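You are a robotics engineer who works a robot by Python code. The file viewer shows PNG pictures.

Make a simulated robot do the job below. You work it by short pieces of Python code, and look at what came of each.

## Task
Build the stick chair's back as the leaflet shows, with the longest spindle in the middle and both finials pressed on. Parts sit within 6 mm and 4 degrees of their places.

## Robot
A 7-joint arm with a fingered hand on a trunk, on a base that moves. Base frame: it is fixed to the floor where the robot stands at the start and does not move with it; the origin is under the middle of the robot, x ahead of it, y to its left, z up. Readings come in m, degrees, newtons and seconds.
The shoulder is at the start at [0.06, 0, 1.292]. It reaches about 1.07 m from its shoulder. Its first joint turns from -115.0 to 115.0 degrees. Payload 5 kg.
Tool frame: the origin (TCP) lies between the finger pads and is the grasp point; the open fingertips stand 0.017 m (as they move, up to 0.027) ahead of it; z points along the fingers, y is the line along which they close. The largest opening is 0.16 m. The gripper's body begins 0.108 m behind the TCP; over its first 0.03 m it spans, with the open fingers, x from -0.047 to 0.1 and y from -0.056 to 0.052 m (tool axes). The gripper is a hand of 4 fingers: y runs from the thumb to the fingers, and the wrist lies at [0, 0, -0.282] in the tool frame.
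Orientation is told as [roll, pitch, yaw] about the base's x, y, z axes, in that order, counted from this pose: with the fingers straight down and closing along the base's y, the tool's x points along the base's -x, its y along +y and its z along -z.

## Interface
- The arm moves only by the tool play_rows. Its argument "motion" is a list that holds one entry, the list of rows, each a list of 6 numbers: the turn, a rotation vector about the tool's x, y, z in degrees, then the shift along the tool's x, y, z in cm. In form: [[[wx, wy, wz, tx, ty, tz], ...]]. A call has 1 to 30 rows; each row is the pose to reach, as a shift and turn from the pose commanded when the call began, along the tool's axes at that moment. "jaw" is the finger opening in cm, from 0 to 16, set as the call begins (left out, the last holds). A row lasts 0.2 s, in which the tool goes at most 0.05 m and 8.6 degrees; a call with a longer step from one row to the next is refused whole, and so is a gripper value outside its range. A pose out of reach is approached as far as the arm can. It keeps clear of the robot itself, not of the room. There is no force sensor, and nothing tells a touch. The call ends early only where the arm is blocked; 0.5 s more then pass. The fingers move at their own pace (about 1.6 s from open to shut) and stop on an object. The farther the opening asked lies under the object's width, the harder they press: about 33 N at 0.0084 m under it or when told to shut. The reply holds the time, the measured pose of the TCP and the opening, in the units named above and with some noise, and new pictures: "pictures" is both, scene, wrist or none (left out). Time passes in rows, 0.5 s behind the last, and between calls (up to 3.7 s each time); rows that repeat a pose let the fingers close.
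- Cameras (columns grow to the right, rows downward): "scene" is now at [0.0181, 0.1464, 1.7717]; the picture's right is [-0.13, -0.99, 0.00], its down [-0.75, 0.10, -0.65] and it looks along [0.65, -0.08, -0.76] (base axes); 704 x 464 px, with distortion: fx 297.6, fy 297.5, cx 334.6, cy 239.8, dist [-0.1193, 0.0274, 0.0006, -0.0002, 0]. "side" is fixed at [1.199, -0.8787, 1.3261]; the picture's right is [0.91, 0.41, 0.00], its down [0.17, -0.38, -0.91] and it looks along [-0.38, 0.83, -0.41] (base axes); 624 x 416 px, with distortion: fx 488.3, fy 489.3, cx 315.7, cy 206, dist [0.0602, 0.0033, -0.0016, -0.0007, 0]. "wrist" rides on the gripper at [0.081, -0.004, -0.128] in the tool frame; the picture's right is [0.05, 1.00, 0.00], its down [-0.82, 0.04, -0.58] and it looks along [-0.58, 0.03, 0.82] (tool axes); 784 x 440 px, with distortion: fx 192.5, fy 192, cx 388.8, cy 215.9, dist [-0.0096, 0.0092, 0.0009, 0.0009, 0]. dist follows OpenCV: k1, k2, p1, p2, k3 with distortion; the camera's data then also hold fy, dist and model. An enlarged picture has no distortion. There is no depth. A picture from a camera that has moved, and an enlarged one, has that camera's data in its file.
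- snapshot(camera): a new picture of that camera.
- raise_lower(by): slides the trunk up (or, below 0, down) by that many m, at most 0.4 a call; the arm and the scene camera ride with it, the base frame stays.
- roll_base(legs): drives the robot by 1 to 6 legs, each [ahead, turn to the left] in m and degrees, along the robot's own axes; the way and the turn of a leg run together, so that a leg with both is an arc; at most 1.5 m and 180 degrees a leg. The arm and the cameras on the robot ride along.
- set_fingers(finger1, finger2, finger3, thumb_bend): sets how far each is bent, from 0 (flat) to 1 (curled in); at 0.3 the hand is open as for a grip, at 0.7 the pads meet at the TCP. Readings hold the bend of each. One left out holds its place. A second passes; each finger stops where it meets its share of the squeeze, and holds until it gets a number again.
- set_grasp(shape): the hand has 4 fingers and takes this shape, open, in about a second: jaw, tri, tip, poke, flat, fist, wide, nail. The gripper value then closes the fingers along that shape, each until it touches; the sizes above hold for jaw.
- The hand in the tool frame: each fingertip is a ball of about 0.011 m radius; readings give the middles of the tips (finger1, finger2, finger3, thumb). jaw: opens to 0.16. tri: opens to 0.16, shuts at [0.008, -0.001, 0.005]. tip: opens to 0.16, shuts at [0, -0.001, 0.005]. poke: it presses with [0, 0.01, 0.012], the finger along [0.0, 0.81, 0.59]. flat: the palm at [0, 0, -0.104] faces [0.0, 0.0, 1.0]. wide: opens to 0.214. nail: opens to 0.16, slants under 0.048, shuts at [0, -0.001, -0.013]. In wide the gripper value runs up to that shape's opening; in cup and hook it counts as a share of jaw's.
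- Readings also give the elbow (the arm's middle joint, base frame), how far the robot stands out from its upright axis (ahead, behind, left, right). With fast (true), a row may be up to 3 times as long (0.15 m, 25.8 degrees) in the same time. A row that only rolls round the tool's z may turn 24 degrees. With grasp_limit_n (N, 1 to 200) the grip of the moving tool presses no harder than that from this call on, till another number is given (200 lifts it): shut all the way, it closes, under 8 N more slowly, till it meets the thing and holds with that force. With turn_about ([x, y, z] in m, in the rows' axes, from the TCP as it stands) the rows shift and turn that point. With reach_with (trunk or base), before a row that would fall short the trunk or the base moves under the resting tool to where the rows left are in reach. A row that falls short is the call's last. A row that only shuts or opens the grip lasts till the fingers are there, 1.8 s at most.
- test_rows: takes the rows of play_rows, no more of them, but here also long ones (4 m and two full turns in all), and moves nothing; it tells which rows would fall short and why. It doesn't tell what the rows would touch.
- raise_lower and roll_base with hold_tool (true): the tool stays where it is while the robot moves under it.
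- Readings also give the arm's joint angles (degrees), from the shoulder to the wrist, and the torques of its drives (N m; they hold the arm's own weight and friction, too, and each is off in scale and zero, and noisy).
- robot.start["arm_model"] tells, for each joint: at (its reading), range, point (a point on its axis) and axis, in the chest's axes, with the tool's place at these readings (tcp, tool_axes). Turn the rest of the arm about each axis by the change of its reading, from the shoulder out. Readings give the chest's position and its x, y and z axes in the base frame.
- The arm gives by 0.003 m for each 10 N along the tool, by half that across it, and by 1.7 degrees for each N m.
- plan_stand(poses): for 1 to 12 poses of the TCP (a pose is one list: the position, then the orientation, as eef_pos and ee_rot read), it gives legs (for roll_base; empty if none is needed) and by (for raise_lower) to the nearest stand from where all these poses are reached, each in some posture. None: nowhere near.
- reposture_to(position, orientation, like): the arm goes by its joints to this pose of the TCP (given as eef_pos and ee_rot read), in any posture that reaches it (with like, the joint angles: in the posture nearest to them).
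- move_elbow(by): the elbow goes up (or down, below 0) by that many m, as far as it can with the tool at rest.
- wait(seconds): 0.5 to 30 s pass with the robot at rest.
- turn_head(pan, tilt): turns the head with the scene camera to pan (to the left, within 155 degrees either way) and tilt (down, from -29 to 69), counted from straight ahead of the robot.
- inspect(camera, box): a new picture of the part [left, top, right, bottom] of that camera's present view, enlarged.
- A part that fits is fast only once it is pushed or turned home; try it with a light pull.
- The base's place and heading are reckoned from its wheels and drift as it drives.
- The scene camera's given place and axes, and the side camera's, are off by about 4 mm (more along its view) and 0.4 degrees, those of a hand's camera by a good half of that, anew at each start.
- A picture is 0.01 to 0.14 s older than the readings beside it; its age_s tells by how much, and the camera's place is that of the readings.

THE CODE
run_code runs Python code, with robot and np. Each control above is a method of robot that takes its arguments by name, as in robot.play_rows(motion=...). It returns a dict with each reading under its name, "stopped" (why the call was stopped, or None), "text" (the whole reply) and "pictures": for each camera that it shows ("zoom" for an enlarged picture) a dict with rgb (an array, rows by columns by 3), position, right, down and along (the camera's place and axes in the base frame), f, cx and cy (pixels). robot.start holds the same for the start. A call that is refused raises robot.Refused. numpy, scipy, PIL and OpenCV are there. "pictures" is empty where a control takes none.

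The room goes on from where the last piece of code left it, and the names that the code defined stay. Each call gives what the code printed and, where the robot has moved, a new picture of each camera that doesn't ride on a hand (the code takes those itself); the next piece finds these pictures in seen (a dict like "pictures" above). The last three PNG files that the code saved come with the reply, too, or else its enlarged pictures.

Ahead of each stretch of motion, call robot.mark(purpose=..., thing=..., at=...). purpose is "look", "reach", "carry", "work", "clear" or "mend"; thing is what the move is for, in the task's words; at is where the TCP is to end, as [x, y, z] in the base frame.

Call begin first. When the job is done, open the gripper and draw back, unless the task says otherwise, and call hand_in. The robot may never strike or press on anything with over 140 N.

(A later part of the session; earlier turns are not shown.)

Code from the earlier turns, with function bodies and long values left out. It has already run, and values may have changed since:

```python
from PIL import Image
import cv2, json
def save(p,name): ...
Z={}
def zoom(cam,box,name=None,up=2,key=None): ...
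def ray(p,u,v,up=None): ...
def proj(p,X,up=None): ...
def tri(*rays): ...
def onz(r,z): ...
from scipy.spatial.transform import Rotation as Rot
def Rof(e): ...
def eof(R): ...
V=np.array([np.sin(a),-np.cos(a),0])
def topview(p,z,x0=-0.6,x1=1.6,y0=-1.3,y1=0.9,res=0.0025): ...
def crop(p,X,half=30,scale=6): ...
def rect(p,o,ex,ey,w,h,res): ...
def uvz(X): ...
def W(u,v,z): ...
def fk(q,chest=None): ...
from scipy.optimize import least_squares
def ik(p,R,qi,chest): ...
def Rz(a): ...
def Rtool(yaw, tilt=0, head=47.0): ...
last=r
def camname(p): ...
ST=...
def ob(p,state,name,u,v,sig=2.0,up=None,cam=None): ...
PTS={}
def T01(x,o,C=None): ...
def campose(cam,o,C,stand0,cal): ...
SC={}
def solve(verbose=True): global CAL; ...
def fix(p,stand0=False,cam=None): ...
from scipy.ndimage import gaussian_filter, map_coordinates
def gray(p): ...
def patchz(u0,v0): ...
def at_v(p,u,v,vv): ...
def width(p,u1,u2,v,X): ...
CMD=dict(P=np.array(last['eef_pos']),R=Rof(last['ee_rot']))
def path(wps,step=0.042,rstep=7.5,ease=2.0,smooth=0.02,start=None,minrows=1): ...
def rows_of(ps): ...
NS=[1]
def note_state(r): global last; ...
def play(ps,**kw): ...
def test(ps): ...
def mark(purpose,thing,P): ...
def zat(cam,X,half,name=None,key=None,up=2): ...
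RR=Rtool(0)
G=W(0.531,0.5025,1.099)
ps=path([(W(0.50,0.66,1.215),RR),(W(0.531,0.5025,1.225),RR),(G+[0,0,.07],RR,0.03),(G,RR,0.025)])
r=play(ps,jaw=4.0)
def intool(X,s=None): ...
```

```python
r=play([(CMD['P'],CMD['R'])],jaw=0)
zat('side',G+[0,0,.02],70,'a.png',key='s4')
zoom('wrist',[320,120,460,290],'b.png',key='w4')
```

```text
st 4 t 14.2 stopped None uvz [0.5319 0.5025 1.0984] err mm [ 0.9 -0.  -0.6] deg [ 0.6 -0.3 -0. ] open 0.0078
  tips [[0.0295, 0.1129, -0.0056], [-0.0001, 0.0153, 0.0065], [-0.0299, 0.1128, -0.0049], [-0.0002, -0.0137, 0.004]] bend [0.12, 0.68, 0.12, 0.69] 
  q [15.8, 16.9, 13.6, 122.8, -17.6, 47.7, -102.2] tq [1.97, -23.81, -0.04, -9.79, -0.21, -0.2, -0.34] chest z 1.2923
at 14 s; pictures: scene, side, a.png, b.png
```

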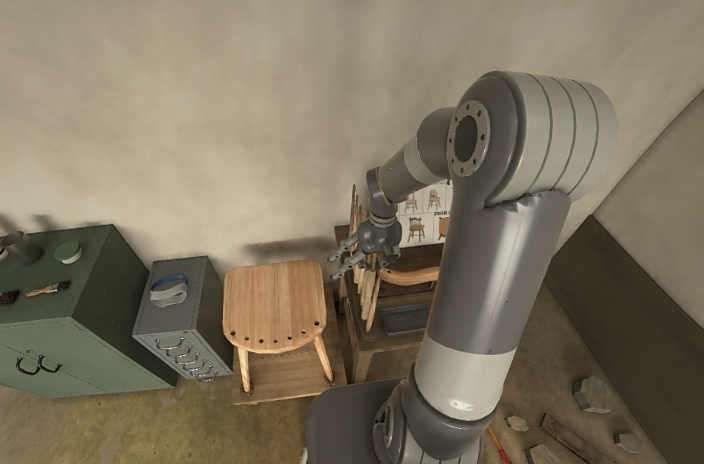

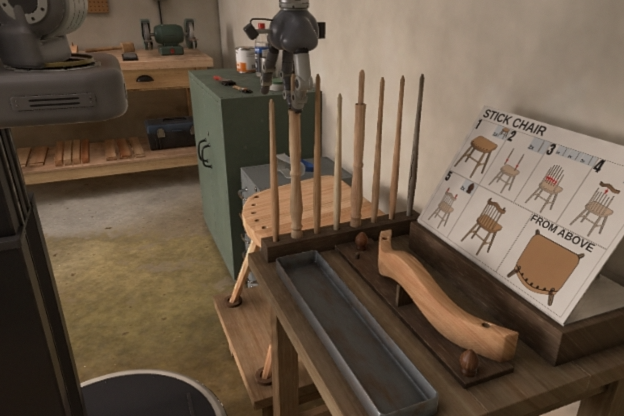

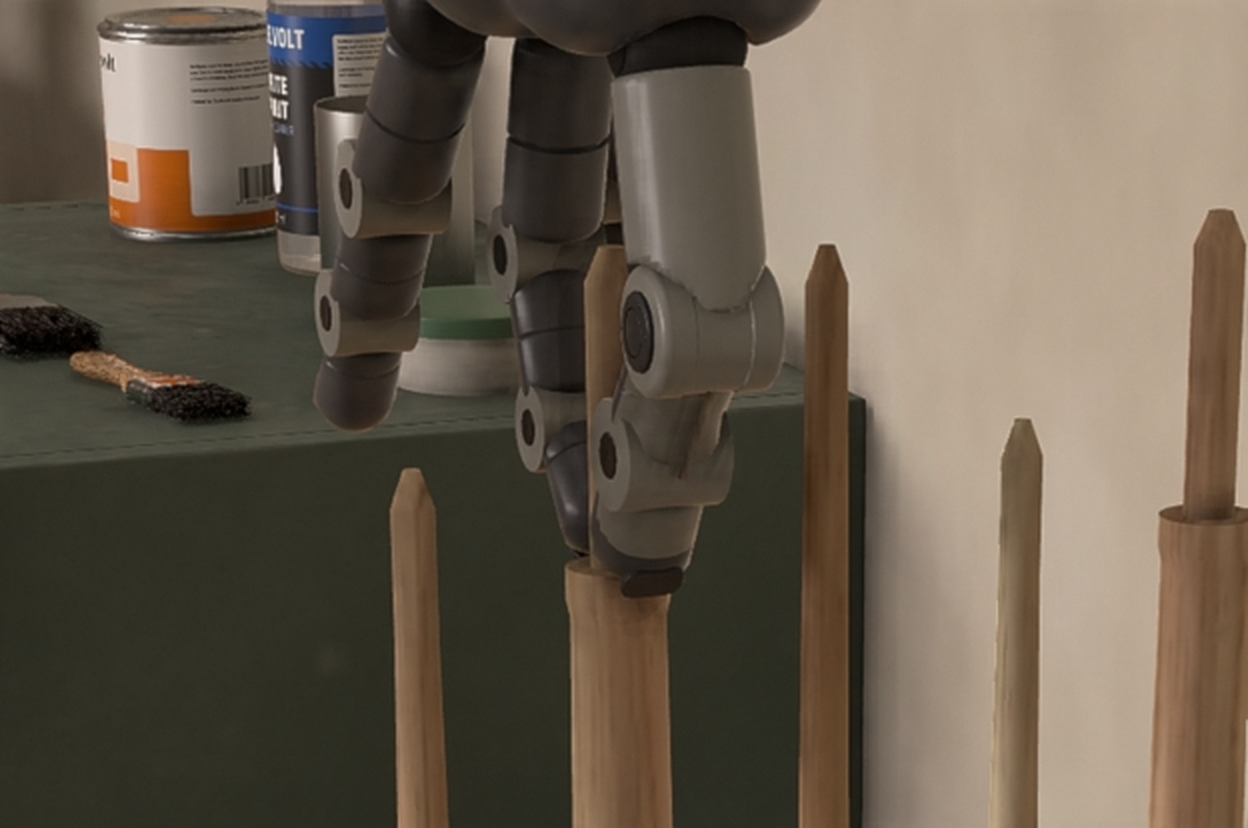

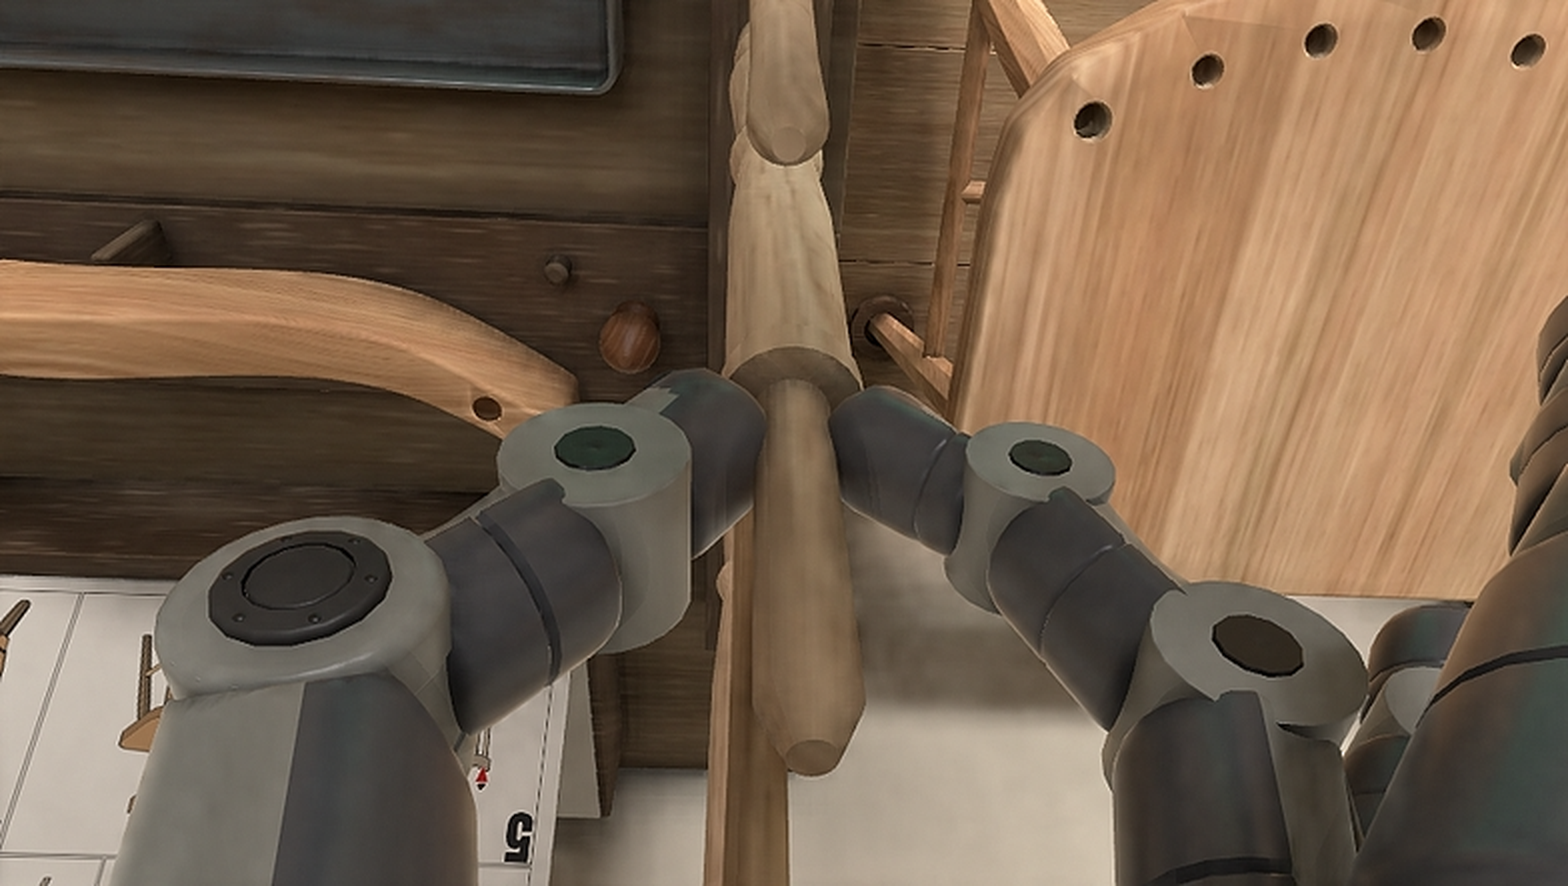

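```python
TILT=5.2
N=W(-np.sin(np.radians(TILT)),0,np.cos(np.radians(TILT))); F=np.cross(N,V)
RC=Rtool(-90,TILT); print(uvz(RC.T),uvz(F))
H=[PTS['H%d'%i].copy() for i in range(7)]
tgt=H[0]+N*0.383
ps=path([(G+[0,0,.04],RR,0.016),(G+[0,0,.08],RR,0.025),(tgt+N*0.02,RC,0.04),(tgt,RC,0.015)],ease=2.5)
test(ps)
mark("carry","first post",H[0]+N*0.318)
r=play(ps)
zat('side',H[0]+N*.03,45,'a.png',key='s5')
zat('wrist',H[0]+N*.02,60,'b.png',key='w5')
zat('scene',H[0]+N*.03,35,'c.png',key='c5')
```

```text
[[-0.     -1.      0.    ]
 [ 0.9959 -0.      0.0906]
 [ 0.0906 -0.     -0.9959]] [ 0.9959 -0.      0.0906]
21 every row is in reach
fingertips at the last pose, as now bent (base frame): [[0.423, 0.499, 1.071], [0.38, 0.409, 1.052], [0.467, 0.458, 1.071], [0.359, 0.387, 1.051]]
st 5 t 18.9 stopped None uvz [ 0.5399 -0.0018  1.0566] err mm [-1.  -0.  -0.5] deg [-0.1  0.1  0.1] open 0.0082
  tips [[0.0305, 0.0955, 0.0048], [-0.0001, 0.0153, 0.0065], [-0.0302, 0.0949, 0.0031], [0.0001, -0.0132, 0.0031]] bend [0.27, 0.68, 0.27, 0.69] 
  q [-45.7, 43.7, 5.6, 84.2, -25.8, 57.6, 39.9] tq [1.61, -41.93, 0.38, -11.34, -0.09, -0.56, -0.34] chest z 1.2923
at 19 s; pictures: scene, side, a.png, b.png, c.png
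```

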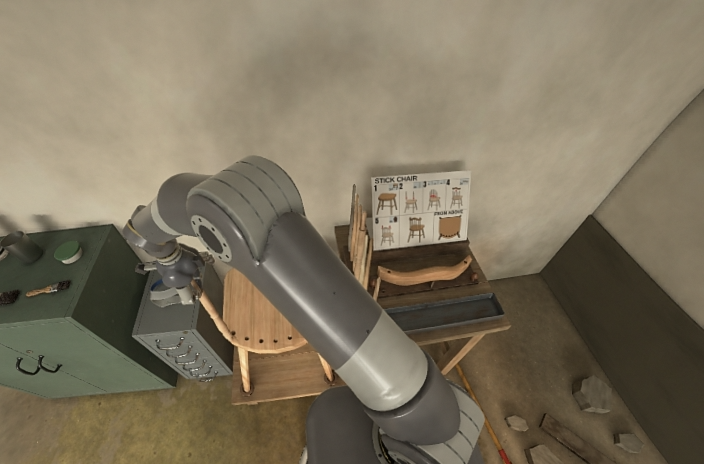

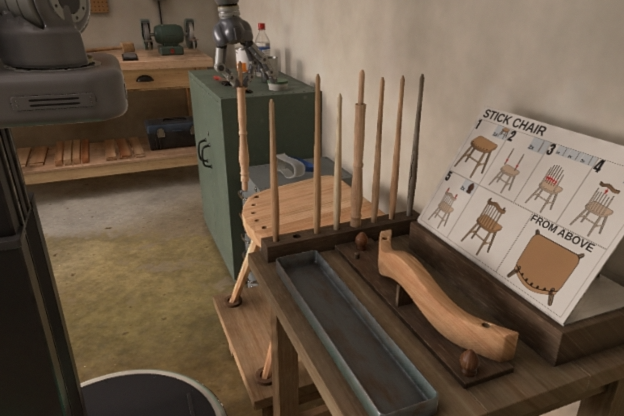

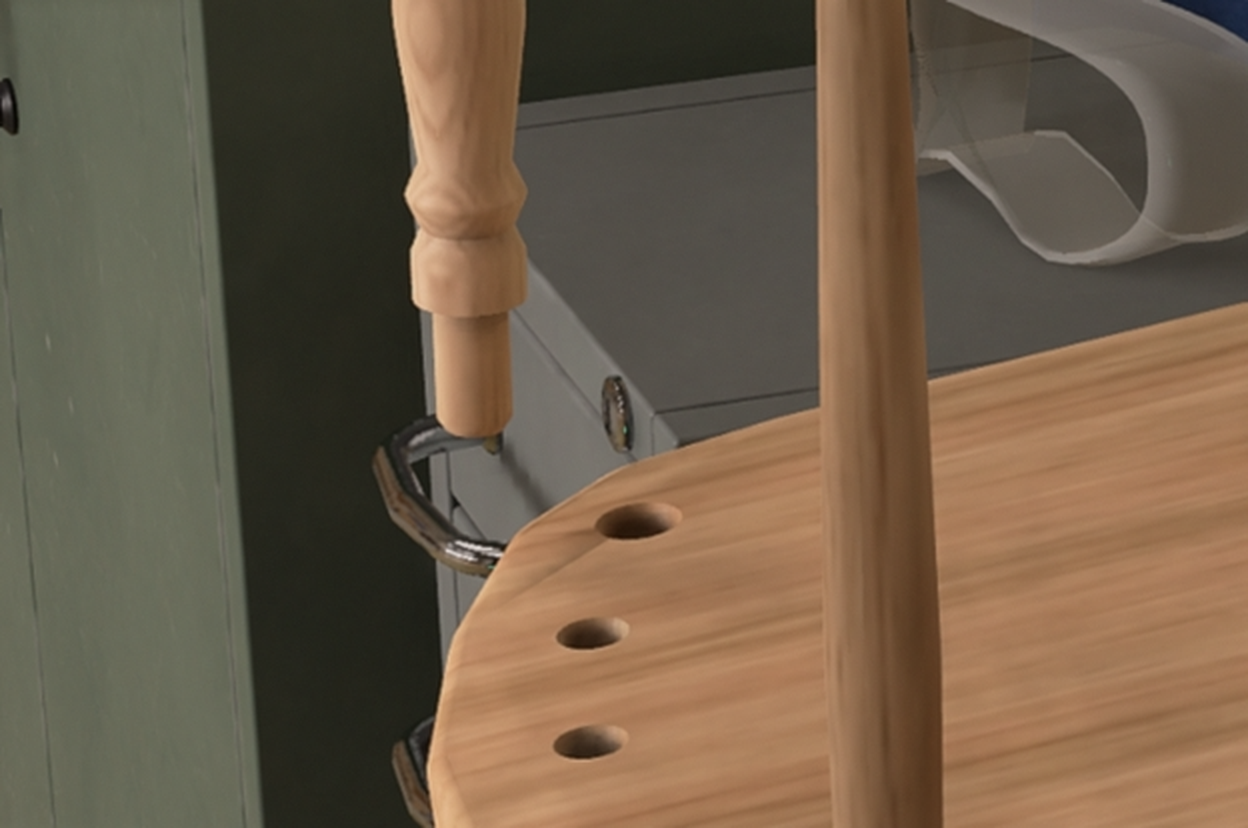

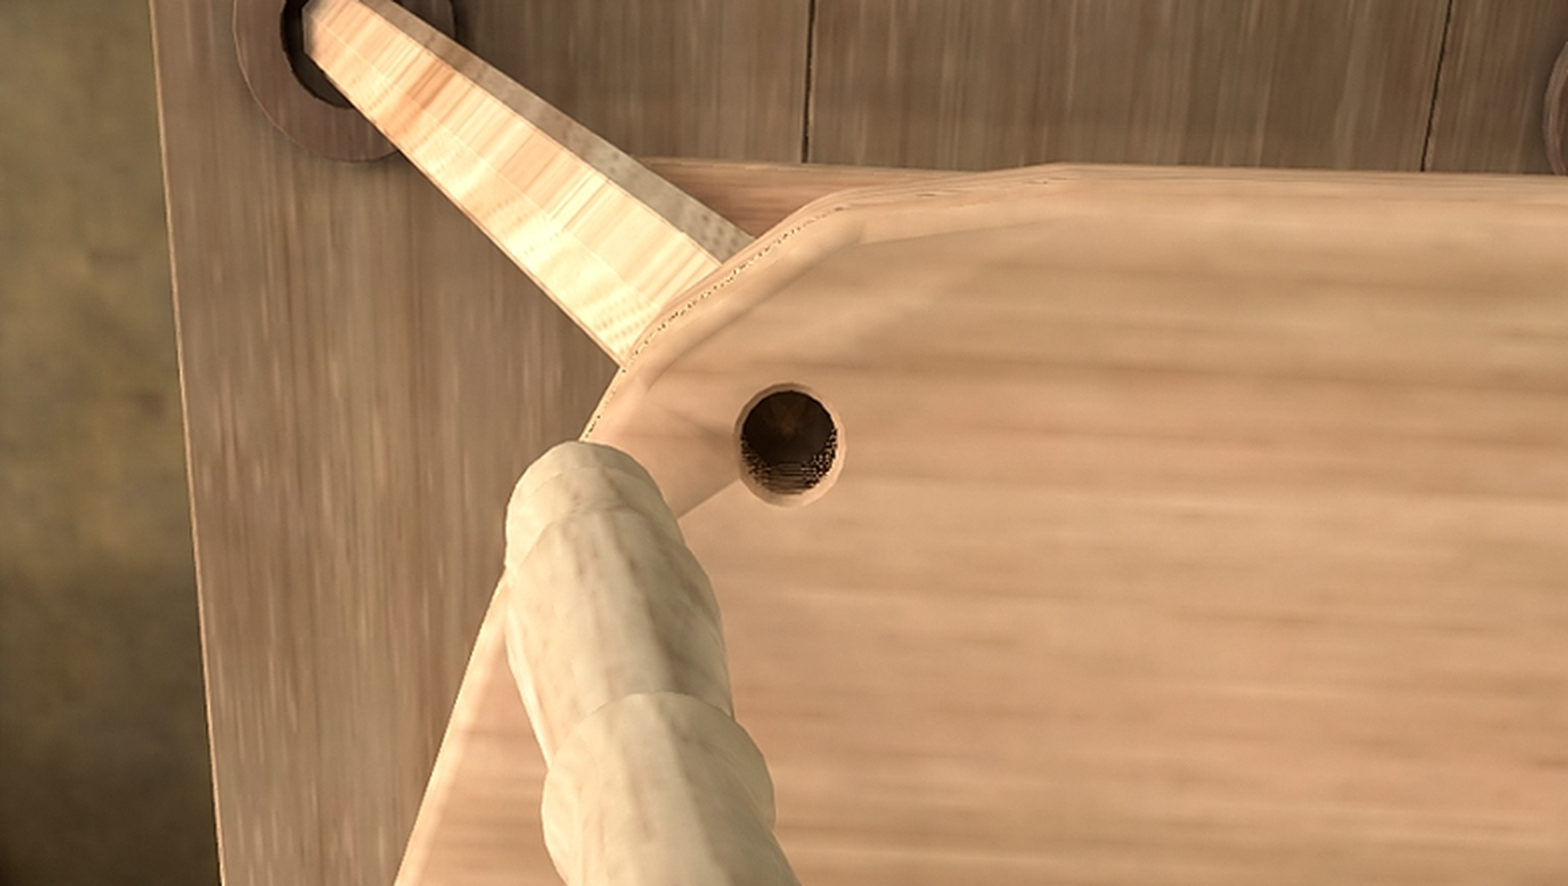

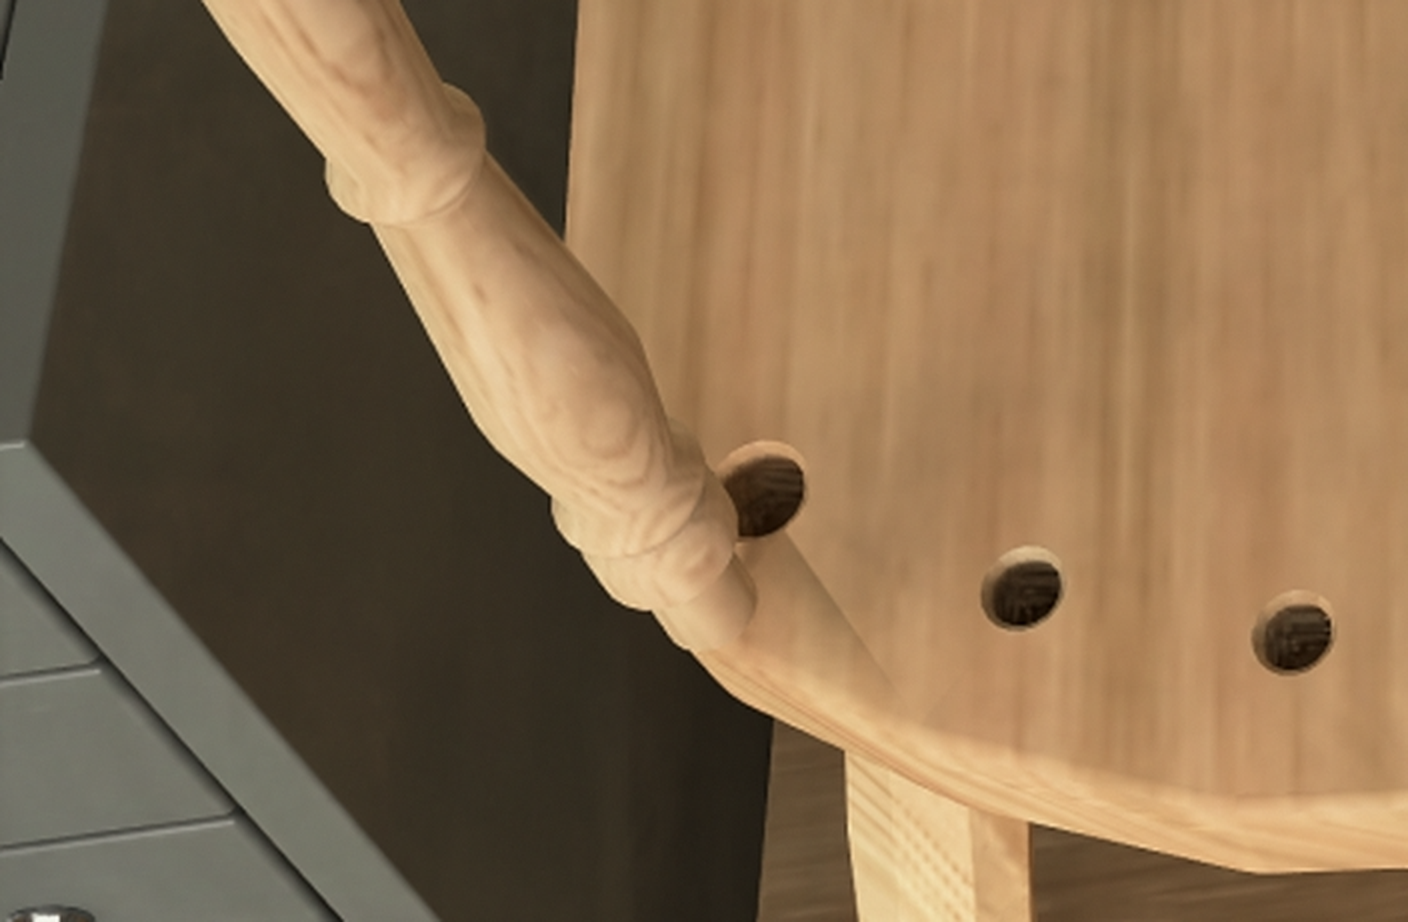

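```python
def smp(p,uv):
    if '_f' not in p: p['_f']=[gaussian_filter(p['rgb'][...,c].astype(float),0.8) for c in range(3)]
    return np.stack([map_coordinates(g,[uv[...,1],uv[...,0]],order=1,mode='nearest') for g in p['_f']],-1)
def edges(p,T,D,ss,rf,ctol=0.003,rtol=0.0012):
    out=[]; ts=np.arange(-0.025,0.025,0.0001); h,w_=p['rgb'].shape[:2]
    for s in ss:
        X=T+D*s; e=np.cross(D,X-p['position']); e/=np.linalg.norm(e); r0=rf(s)
        if r0 is None: continue
        lim=proj(p,X+np.outer([-r0-.003,r0+.003],e),1)
        if lim.min()<2 or lim[:,0].max()>w_-3 or lim[:,1].max()>h-3: continue
        pr=np.mean([smp(p,proj(p,X+D*ds+ts[:,None]*e,1)) for ds in (-.001,0,.001)],0)
        g=np.linalg.norm(np.gradient(pr,axis=0),axis=1)
        c=np.arange(-ctol,ctol,0.00005)[:,None]; rr=np.arange(r0-rtol,r0+rtol,0.00005)[None]
        sc=np.sqrt(np.interp(c-rr,ts,g)*np.interp(c+rr,ts,g)); i,j=np.unravel_index(sc.argmax(),sc.shape)
        Y=X+c[i,0]*e; d=Y-p['position']; out.append((s,p['position'],d/np.linalg.norm(d),rr[0,j],sc.max()))
    return out
def fitaxis(pics,T,D,rf,ss,it=(0.006,0.002,0.001),show=True):
    for ctol in it:
        E=[(k,)+e for k,p in enumerate(pics) for e in edges(p,T,D,ss,rf,ctol)]
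        a=np.cross(D,[1,0,0.]);a/=np.linalg.norm(a);b=np.cross(D,a)
        def f(x):
            T2=T+x[0]*a+x[1]*b; D2=D+x[2]*a+x[3]*b; res=[]
            for k,s,o,d,_,_ in E:
                n=np.cross(d,D2); res.append((T2-o)@n/np.linalg.norm(n)*1000)
            return np.array(res)
        so=least_squares(f,np.zeros(4),loss='cauchy',f_scale=0.3,x_scale=.001); x=so.x
        T=T+x[0]*a+x[1]*b; D=D+x[2]*a+x[3]*b; D/=np.linalg.norm(D)
    if show:
        ks=np.array([e[0] for e in E])
        print('  fit',[(int((ks==k).sum()),round(float(np.median(so.fun[ks==k])),2),round(float(np.median(abs(so.fun[ks==k]))),2)) for k in range(len(pics)) if (ks==k).any()])
    return T,D,E
def overlay(p,T,D,prof,extra=(),up=2):
    im=cv2.resize(p['rgb'],None,fx=up,fy=up,interpolation=cv2.INTER_CUBIC)
    def pts(X,col):
        for u,v in proj(p,X,up):
            if abs(u)<5000 and abs(v)<5000: cv2.circle(im,(int(round(u)),int(round(v))),1,col,-1)
    for s,r_ in prof:
        pts(circ(T+D*s,D,r_),(0,255,0))
    for X in extra: pts(X,(0,200,255))
    return im
def circ(C,D,r_,n=24):
    a=np.cross(D,[1,0,0.]);a/=np.linalg.norm(a);b=np.cross(D,a); t=np.linspace(0,2*np.pi,n,endpoint=False)
    return C+r_*(np.outer(np.cos(t),a)+np.outer(np.sin(t),b))
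# radius profiles from the sticks still in the rack
DN=np.array([0,0,-1.])
for i,rg in ((4,lambda s:0.0064 if s<0.074 else 0.0125),(2,lambda s:0.0052+0.012*s)):
    o=[]
    for p in (fix('s_tips'),fix('s_feet')): o+=edges(p,PTS['T%d'%i],DN,np.arange(0.02,0.375,0.015),rg,0.0015,0.0028)
    print(i,[(round(e[0],3),round(e[3]*1000,1)) for e in o])
foot=tri(ray(fix('s5'),475,422),ray(fix('c5'),711,606)); print(uvz(foot[0]),foot[1])
zoom('wrist',[320,120,460,290],'a.png',key='w5b'); zat('side',H[0]+N*.23,115,'b.png',key='s5b'); zat('scene',H[0]+N*.25,65,'c.png',key='c5b')
```

```text
4 [(np.float64(0.02), np.float64(4.8)), (np.float64(0.035), np.float64(4.7)), (np.float64(0.05), np.float64(6.4)), (np.float64(0.065), np.float64(6.4)), (np.float64(0.08), np.float64(11.8)), (np.float64(0.095), np.float64(11.4)), (np.float64(0.11), np.float64(11.6)), (np.float64(0.125), np.float64(11.7)), (np.float64(0.14), np.float64(12.1)), (np.float64(0.155), np.float64(11.7)), (np.float64(0.17), np.float64(11.9)), (np.float64(0.185), np.float64(11.3)), (np.float64(0.2), np.float64(10.6)), (np.float64(0.215), np.float64(12.4)), (np.float64(0.23), np.float64(10.6)), (np.float64(0.2), np.float64(10.9)), (np.float64(0.215), np.float64(12.2)), (np.float64(0.23), np.float64(10.6)), (np.float64(0.245), np.float64(11.8)), (np.float64(0.26), np.float64(12.7)), (np.float64(0.275), np.float64(13.4)), (np.float64(0.29), np.float64(13.3)), (np.float64(0.305), np.float64(15.2)), (np.float64(0.32), np.float64(13.1)), (np.float64(0.335), np.float64(11.5)), (np.float64(0.35), np.float64(13.5)), (np.float64(0.365), np.float64(13.3))]
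2 [(np.float64(0.02), np.float64(4.7)), (np.float64(0.035), np.float64(7.0)), (np.float64(0.05), np.float64(5.4)), (np.float64(0.065), np.float64(5.6)), (np.float64(0.08), np.float64(5.9)), (np.float64(0.095), np.float64(6.1)), (np.float64(0.11), np.float64(6.0)), (np.float64(0.125), np.float64(6.3)), (np.float64(0.14), np.float64(6.2)), (np.float64(0.155), np.float64(6.6)), (np.float64(0.17), np.float64(7.1)), (np.float64(0.185), np.float64(7.6)), (np.float64(0.2), np.float64(7.9)), (np.float64(0.215), np.float64(8.0)), (np.float64(0.185), np.float64(7.4)), (np.float64(0.2), np.float64(7.9)), (np.float64(0.215), np.float64(8.1)), (np.float64(0.23), np.float64(8.4)), (np.float64(0.245), np.float64(8.2)), (np.float64(0.26), np.float64(8.8)), (np.float64(0.275), np.float64(9.1)), (np.float64(0.29), np.float64(9.1)), (np.float64(0.305), np.float64(9.2)), (np.float64(0.32), np.float64(9.1)), (np.float64(0.335), np.float64(8.1)), (np.float64(0.35), np.float64(7.5)), (np.float64(0.365), np.float64(7.6))]
[0.5368 0.0019 0.709 ] [0.5, 0.5]
at 19 s; pictures: a.png, b.png, c.png
```

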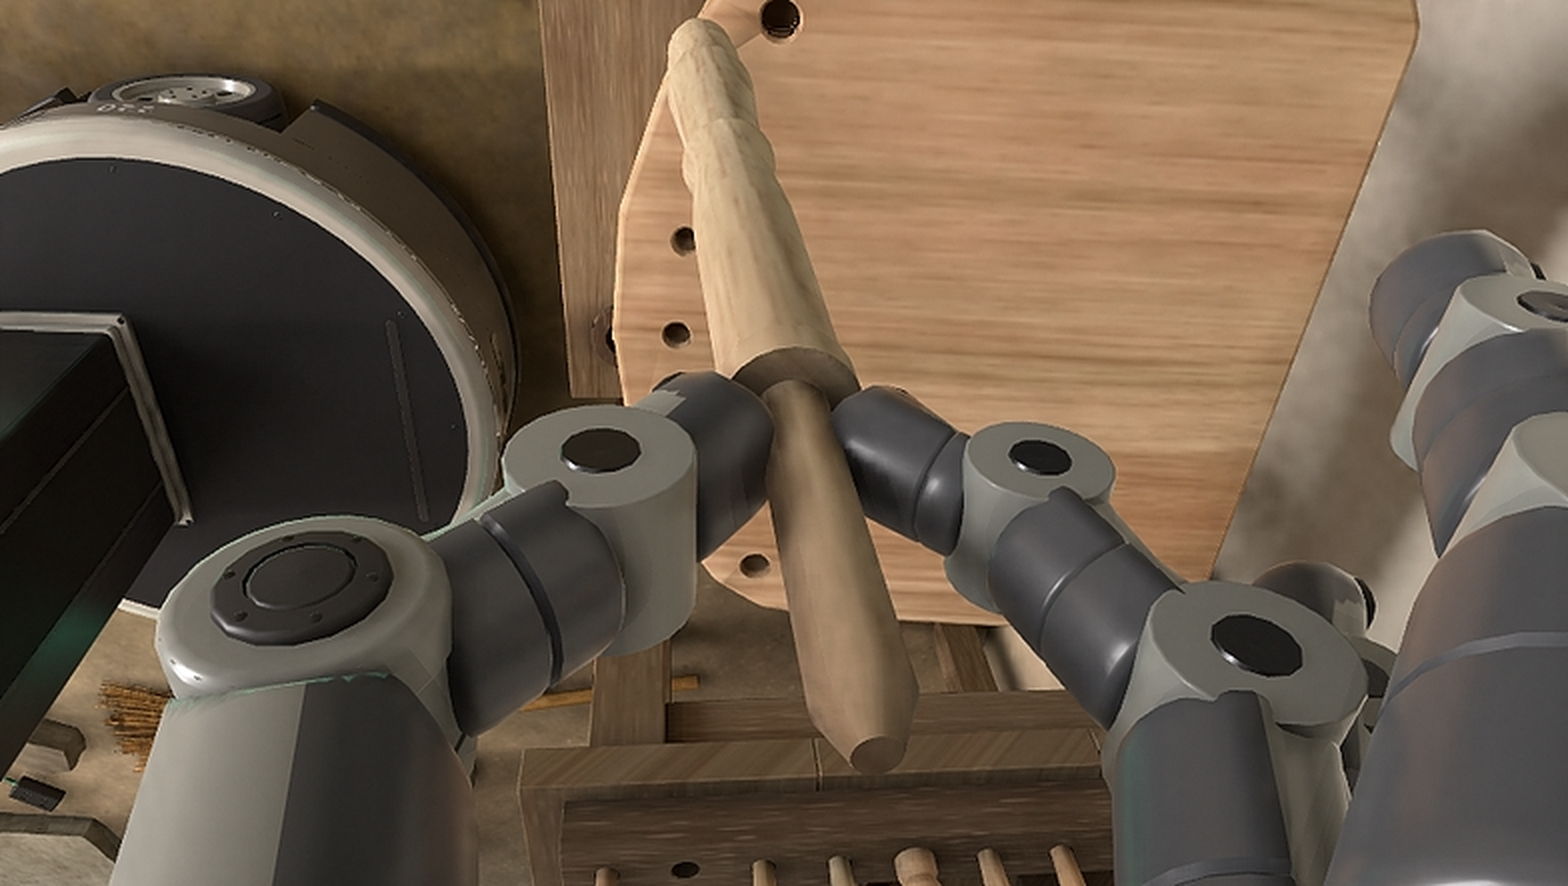

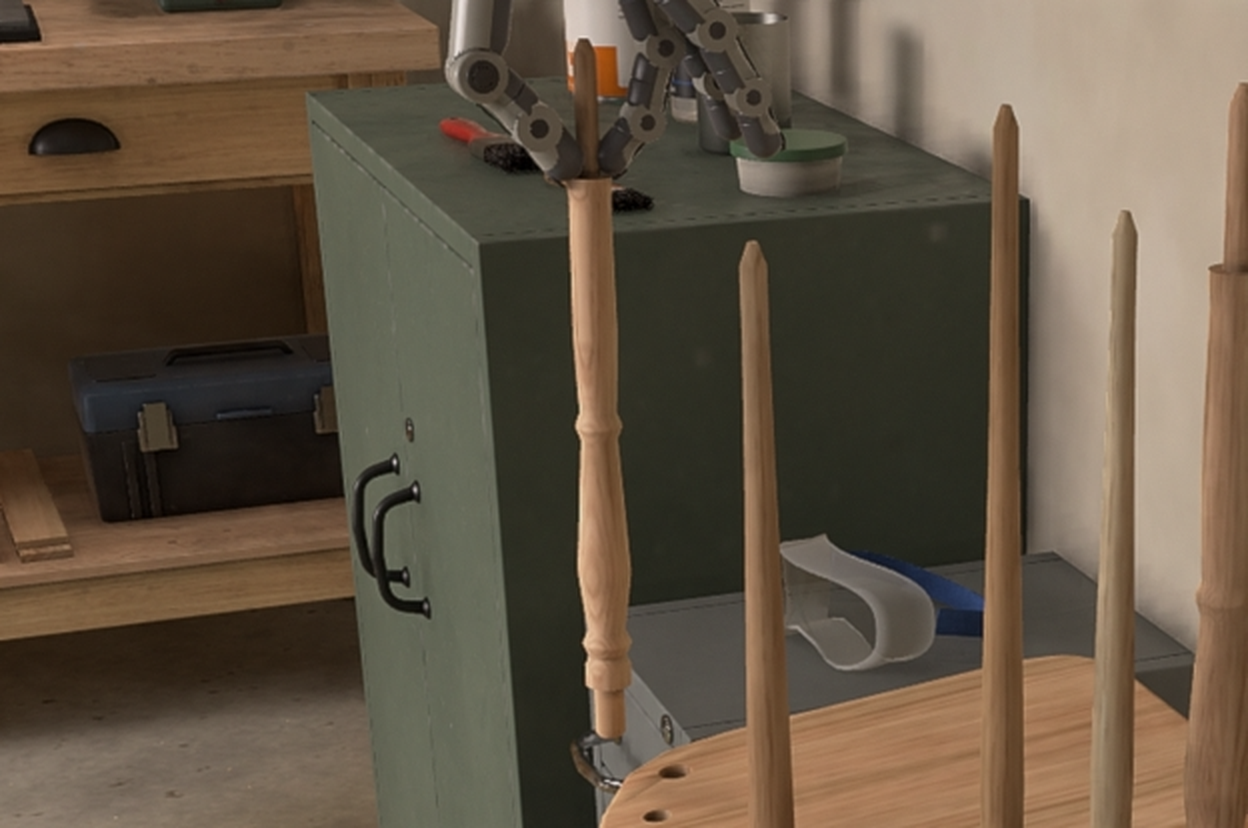

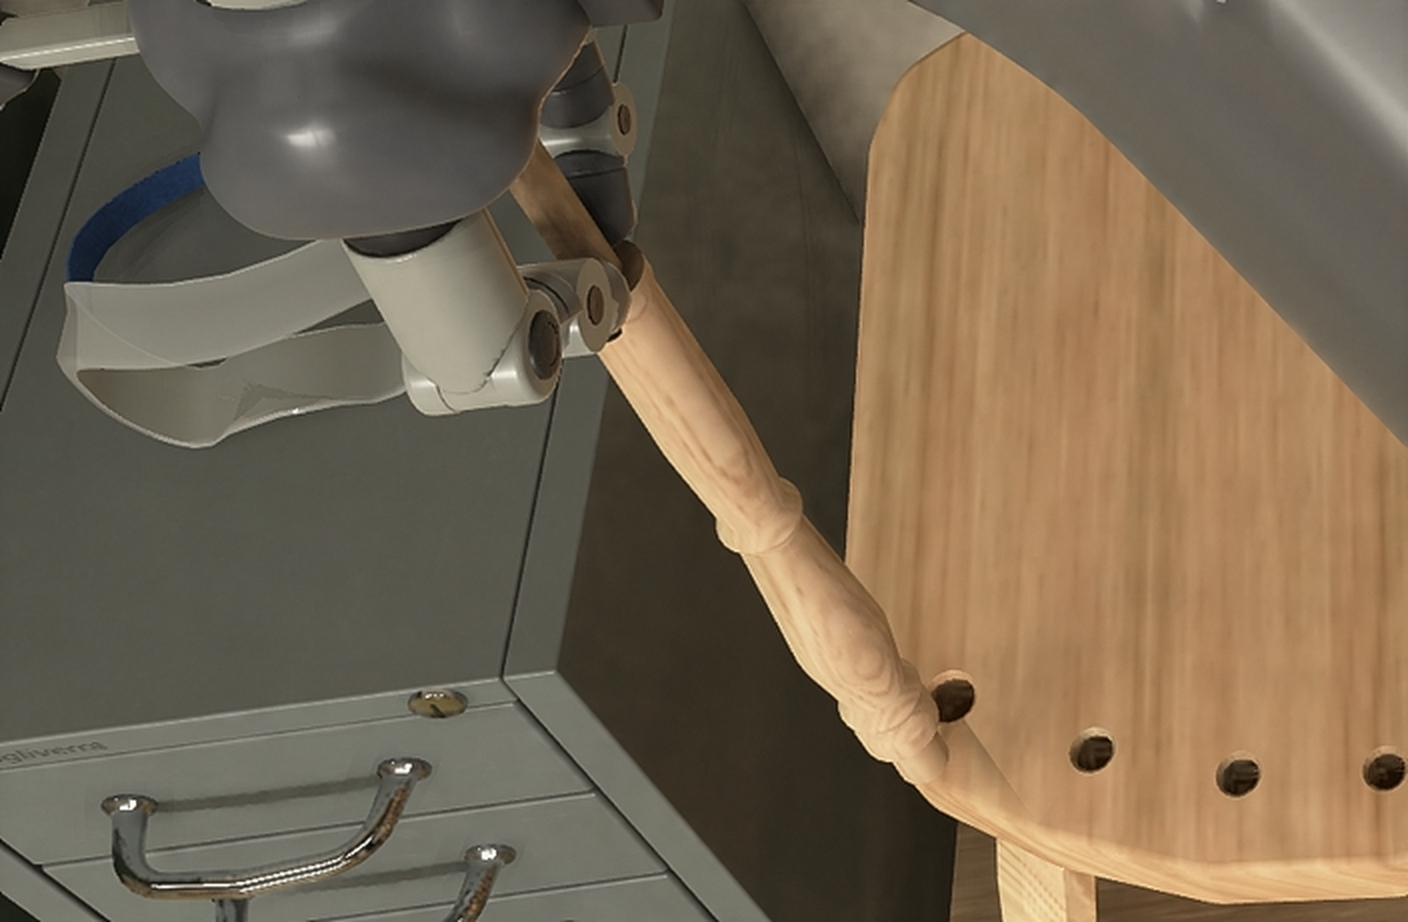

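```python
ob('w5',5,'H0',790,444);ob('w5b',5,'H3',676,334);ob('w5b',5,'H6',755,565)
for i,c in enumerate([(639,521),(593,634),(591,742)]): ob('s5',5,'H%d'%i,*c)
ob('c5',5,'H1',1023,588);ob('c5',5,'H2',1293,632)
ob('w5b',5,'t_5top',876,754);ob('s5b',5,'t_5top',584,40)
ob('s5',5,'t_5foot',475,422,4);ob('c5',5,'t_5foot',711,606,5)
import io,contextlib
def qsolve(show=()):
    b=io.StringIO()
    with contextlib.redirect_stdout(b): solve()
    for l in b.getvalue().splitlines():
        if l.split()[0] in ('rms',)+tuple(show): print(l)
qsolve(['H0','H1','H2','H3','H4','H5','H6','t_5top','t_5foot','wrist','scene','side'])
def pose(s=None):
    s=s or NS[0]; e=SC.get(s,np.zeros(6)); return ST[s]['P']+e[:3],Rot.from_rotvec(e[3:]).as_matrix()@ST[s]['R']
def fixs(k,s=None):
    p=dict(Z[k]); s=s or NS[0]
    if camname(p)=='wrist':
        e=SC.get(s,np.zeros(6)); dR=Rot.from_rotvec(e[3:]).as_matrix()
        p['position']=ST[s]['P']+e[:3]+dR@(p['position']-ST[s]['P'])
        for n in ('right','down','along'): p[n]=dR@p[n]
        return fix(p,cam='wrist')
    return fix(p)
def rpost(s):
    if 0.016<s<0.045: return 0.0064
    if 0.085<s<0.19: return 0.0118
    if 0.235<s<0.335: return np.interp(s,[.23,.26,.29,.305,.32,.335],[.0106,.0127,.0142,.0148,.0133,.0117])
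    if 0.364<s<0.374: return 0.0133
    if 0.385<s<0.402: return 0.0088
def rspin(L):
    return lambda s: None if (s<0.014 or s>L-0.004) else np.interp(s,[.014,L*.37,L*.5,L*.72,L*.79,L*.87,L*.92,L],[.0051,.0066,.0079,.0092,.0092,.0079,.0074,.0072])
Pp,Rr=pose(); T=Pp+Rr@PTS['t_5top']; Ft=Pp+Rr@PTS['t_5foot']; L=np.linalg.norm(Ft-T); D=(Ft-T)/L; print(L,uvz(D))
pics=[fixs(k) for k in ('s5','s5b','c5','c5b','w5','w5b')]
T,D,E=fitaxis(pics,T,D,rpost,np.arange(0.018,0.403,0.004),it=(0.003,0.0015,0.001))
print(uvz(T),uvz(D),uvz(T+D*L),'in tool',Rr.T@(T-Pp),Rr.T@D, 'foot r',np.median([e[4] for e in E if e[1]>0.385]))
prof=[(0,.0035),(0.075,.0123),(0.3765,.0133),(L,.0088)]
for k,n in (('s5','a.png'),('c5','b.png'),('w5','c.png')): Image.fromarray(overlay(fixs(k),T,D,prof,[circ(PTS['H0'],N,.0112),circ(PTS['H0']-N*.002,N,.0092),circ(PTS['H0']-N*.031,N,.0092)])).save(n)
```

```text
rms 0.5383380010220851 []
scene [-0.8972  0.4732  0.838 ] [ 0.0747  0.0273 -0.4272]
side [-0.1228  0.63    4.494 ] [ 0.0927  0.0697 -0.2593]
wrist [-0.778  -0.7843 -4.5971] [-0.0379 -0.0931 -0.0905]
H0 [0.5752 0.0008 0.6777] [0.8 0.8 1.5]
H1 [0.548  0.0557 0.675 ] [0.9 1.  1.6]
H2 [0.5318 0.1106 0.6736] [0.8 0.9 1.5]
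H3 [0.5264 0.1653 0.6733] [0.8 0.9 1.5]
H4 [0.5326 0.2198 0.6736] [0.8 1.  1.5]
H5 [0.5498 0.2748 0.6748] [1.  1.1 2.7]
H6 [0.5767 0.3294 0.6781] [0.8 0.9 1.8]
t_5foot [-0.0054 -0.0357  0.3438] [1.8 1.3 2.2]
t_5top [-0.0009  0.0103 -0.0571] [1.7 0.6 1.5]
0.40358569708680153 [-0.0216  0.0129 -0.9997]
  fit [(15, 0.11, 0.17), (64, -0.34, 0.35), (33, 0.05, 0.05), (64, 0.0, 0.05), (31, -0.06, 0.11), (64, -0.05, 0.1)]
[ 0.5445 -0.0021  1.1144] [-0.0228  0.0164 -0.9996] [0.5353 0.0046 0.711 ] in tool [ 0.      0.0099 -0.0571] [-0.0148 -0.1151  0.9932] foot r 0.008774999999999995
at 19 s; pictures: a.png, b.png, c.png
```

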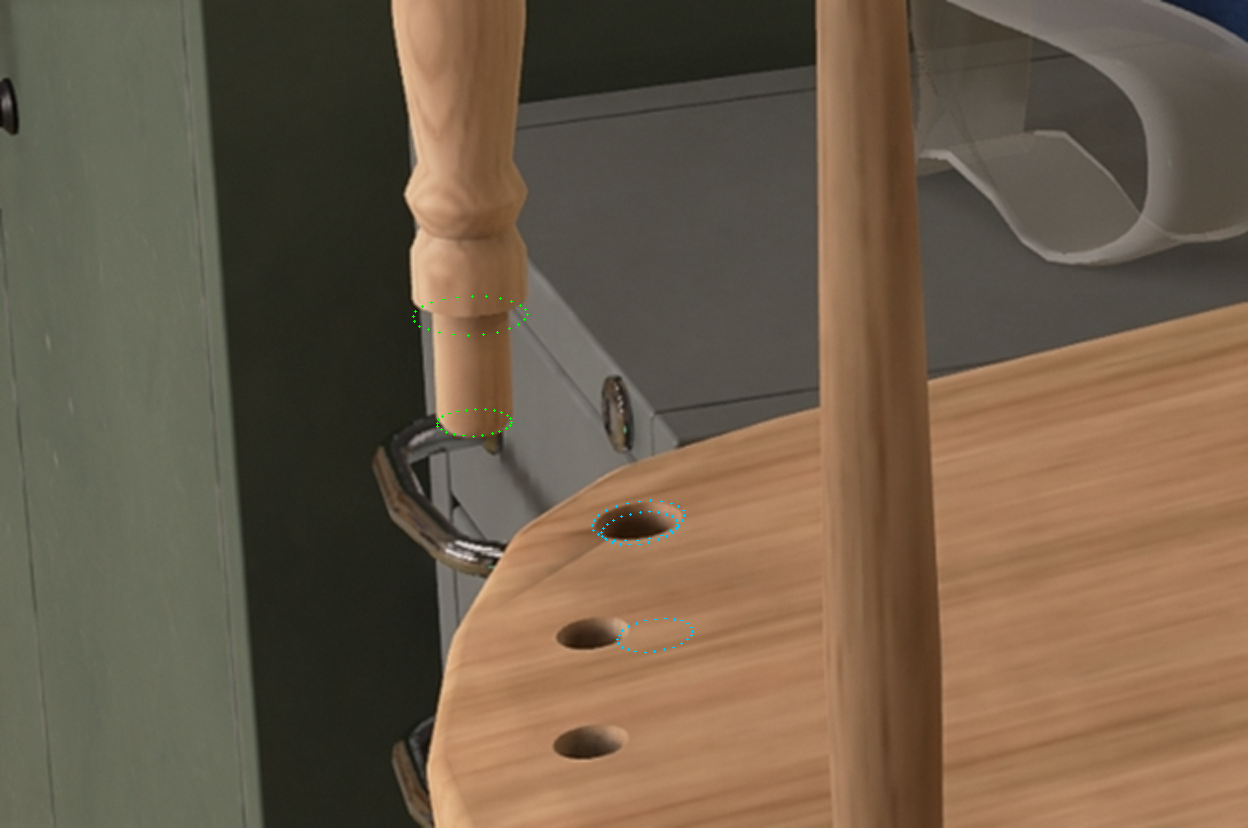

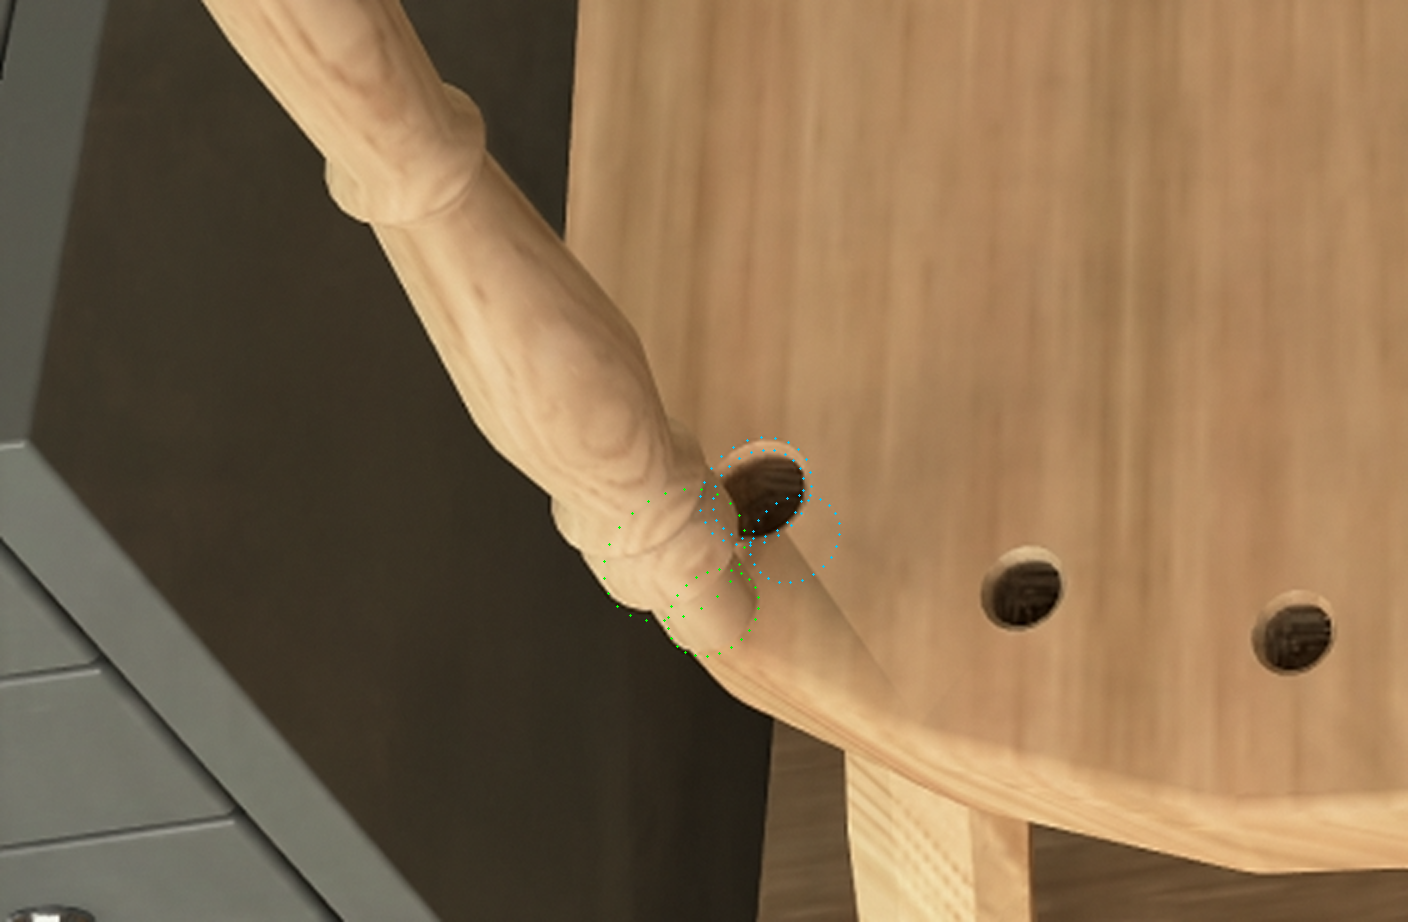

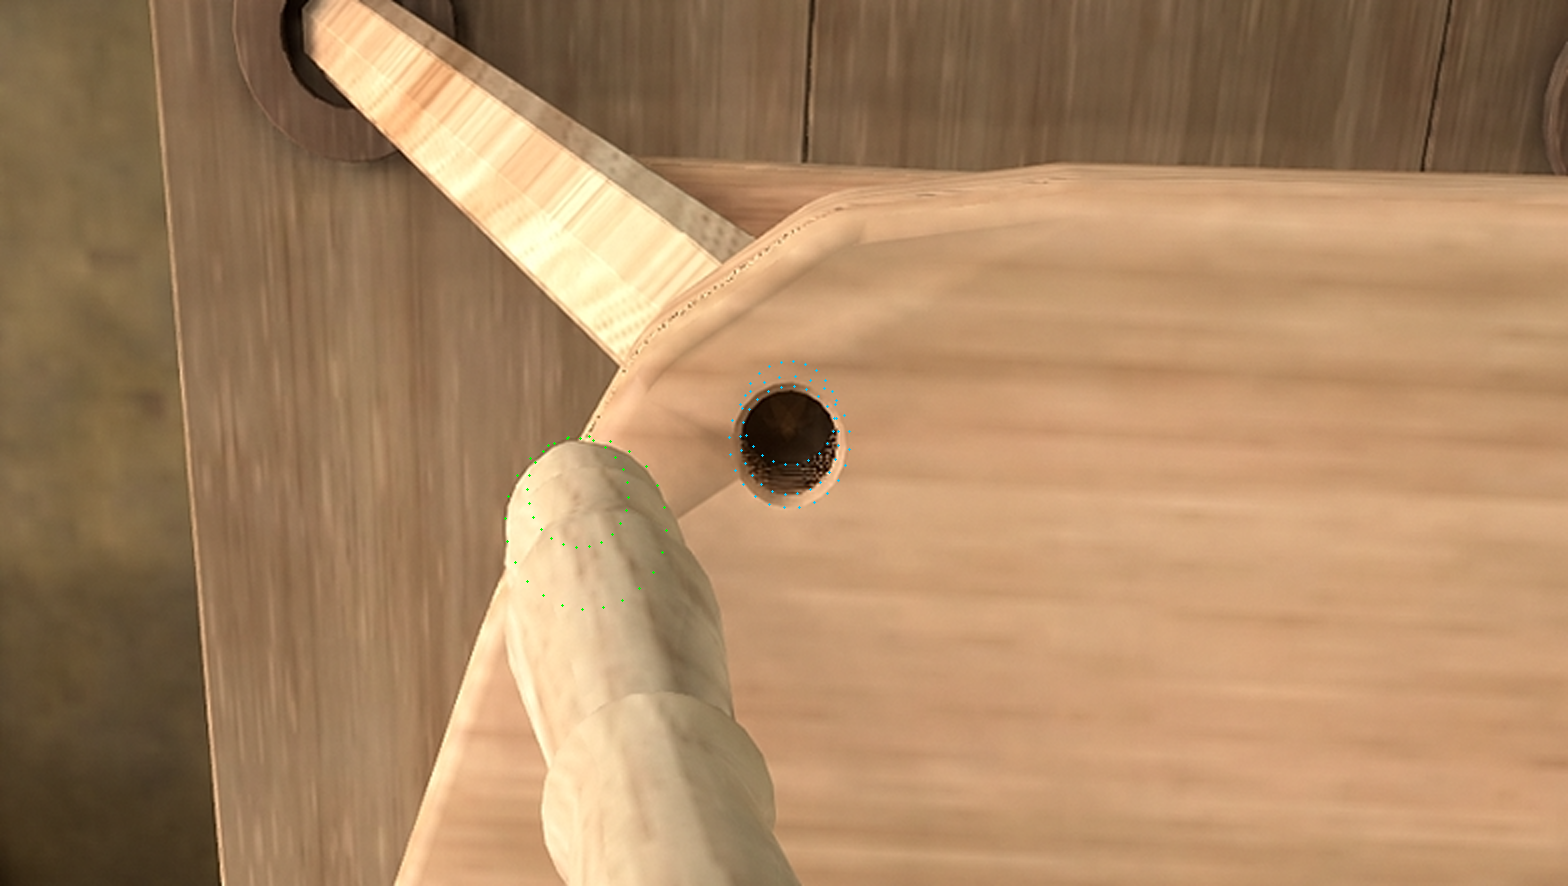

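```python
def rot_between(a,b):
    c=np.cross(a,b); s=np.linalg.norm(c)
    return np.eye(3) if s<1e-9 else Rot.from_rotvec(c/s*np.arctan2(s,a@b)).as_matrix()
def aligned(T,D,L,hole,h):
    # commanded pose that puts the foot h over the hole, the stick along N
    dR=rot_between(D,-N); Ft=T+D*L
    return hole+N*h+dR@(CMD['P']-Ft), dR@CMD['R']
Pn,Rn=aligned(T,D,L,PTS['H0'],0.008)
inh=(Rr.T@(T-Pp),Rr.T@D)
ps=path([(Pn,Rn,0.012)],rstep=2.5,ease=1.5); print(len(ps),uvz(Pn))
r=play(ps)
def look(hole,L,rf,inh,tag=None,names=('a.png','b.png','c.png'),prof=None,rh=(.0112,.0092),cams=('side','scene','wrist')):
    Pp,Rr=pose(); T=Pp+Rr@inh[0]; D=Rr@inh[1]; k=str(NS[0]); keys=[]
    if 'side' in cams: zat('side',hole+N*.03,45,key='s'+k); zat('side',hole+N*.21,115,key='s'+k+'b'); keys+=['s'+k,'s'+k+'b']
    if 'scene' in cams: zat('scene',hole+N*.03,35,key='c'+k); zat('scene',hole+N*.22,65,key='c'+k+'b'); keys+=['c'+k,'c'+k+'b']
    zat('wrist',hole+N*.02,60,key='w'+k); zoom('wrist',[320,120,460,290],key='w'+k+'b'); keys+=['w'+k,'w'+k+'b']
    smax=min(L,(T-hole)@N)-0.002
    T,D,E=fitaxis([fixs(q) for q in keys],T,D,rf,np.arange(0.018,smax,0.004),it=(0.005,0.003,0.0015,0.001))
    Ft=T+D*L; off=Ft-hole; X=T+D*((hole-T)@N/(D@N))-hole
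    print('  foot f,v,n mm',np.round(np.array([off@F,off@V,off@N])*1000,2),'axis at seat',np.round(np.array([X@F,X@V])*1000,2),'lean err deg f,v',np.round(np.degrees([-D@F,-D@V]),2),'in tool',Rr.T@(T-Pp),Rr.T@D)
    prof=prof or [(0,.003),(L,rf(L-0.005))]
    for q,n in zip([q for q in keys if q[-1]!='b'],names): Image.fromarray(overlay(fixs(q),T,D,prof,[circ(hole,N,rh[0]),circ(hole-N*.002,N,rh[1])],up=2)).save(n)
    return T,D,(Rr.T@(T-Pp),Rr.T@D)
pprof=[(0,.0035),(0.075,.0123),(0.372,.0133),(L,.0088)]; LP_=L
T,D,inh=look(PTS['H0'],L,rpost,inh,prof=pprof)
```

```text
5 [0.5408 0.0002 1.0303]
st 6 t 20.4 stopped None uvz [0.5417 0.0004 1.029 ] err mm [ 0.8  0.2 -1.3] deg [ 0.07 -0.01 -0.04] open 0.0081
  tips [[0.0305, 0.0955, 0.0048], [-0.0001, 0.0153, 0.0065], [-0.0302, 0.0949, 0.0031], [0.0001, -0.0132, 0.0031]] bend [0.27, 0.68, 0.27, 0.69] 
  q [-49.7, 43.0, 2.1, 90.7, -27.3, 45.2, 49.9] tq [1.41, -40.95, 0.24, -10.85, -0.24, -0.64, -0.34] chest z 1.2923
  fit [(20, 0.1, 0.1), (64, -0.54, 0.54), (32, 0.1, 0.15), (64, 0.05, 0.1), (33, -0.25, 0.3), (64, -0.06, 0.1)]
  foot f,v,n mm [-0.69  0.56  7.17] axis at seat [-0.73  0.56] lean err deg f,v [ 0.31 -0.02] in tool [ 0.0002  0.0096 -0.0572] [-0.0179 -0.1186  0.9928]
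at 20 s; pictures: scene, side, a.png, b.png, c.png
```

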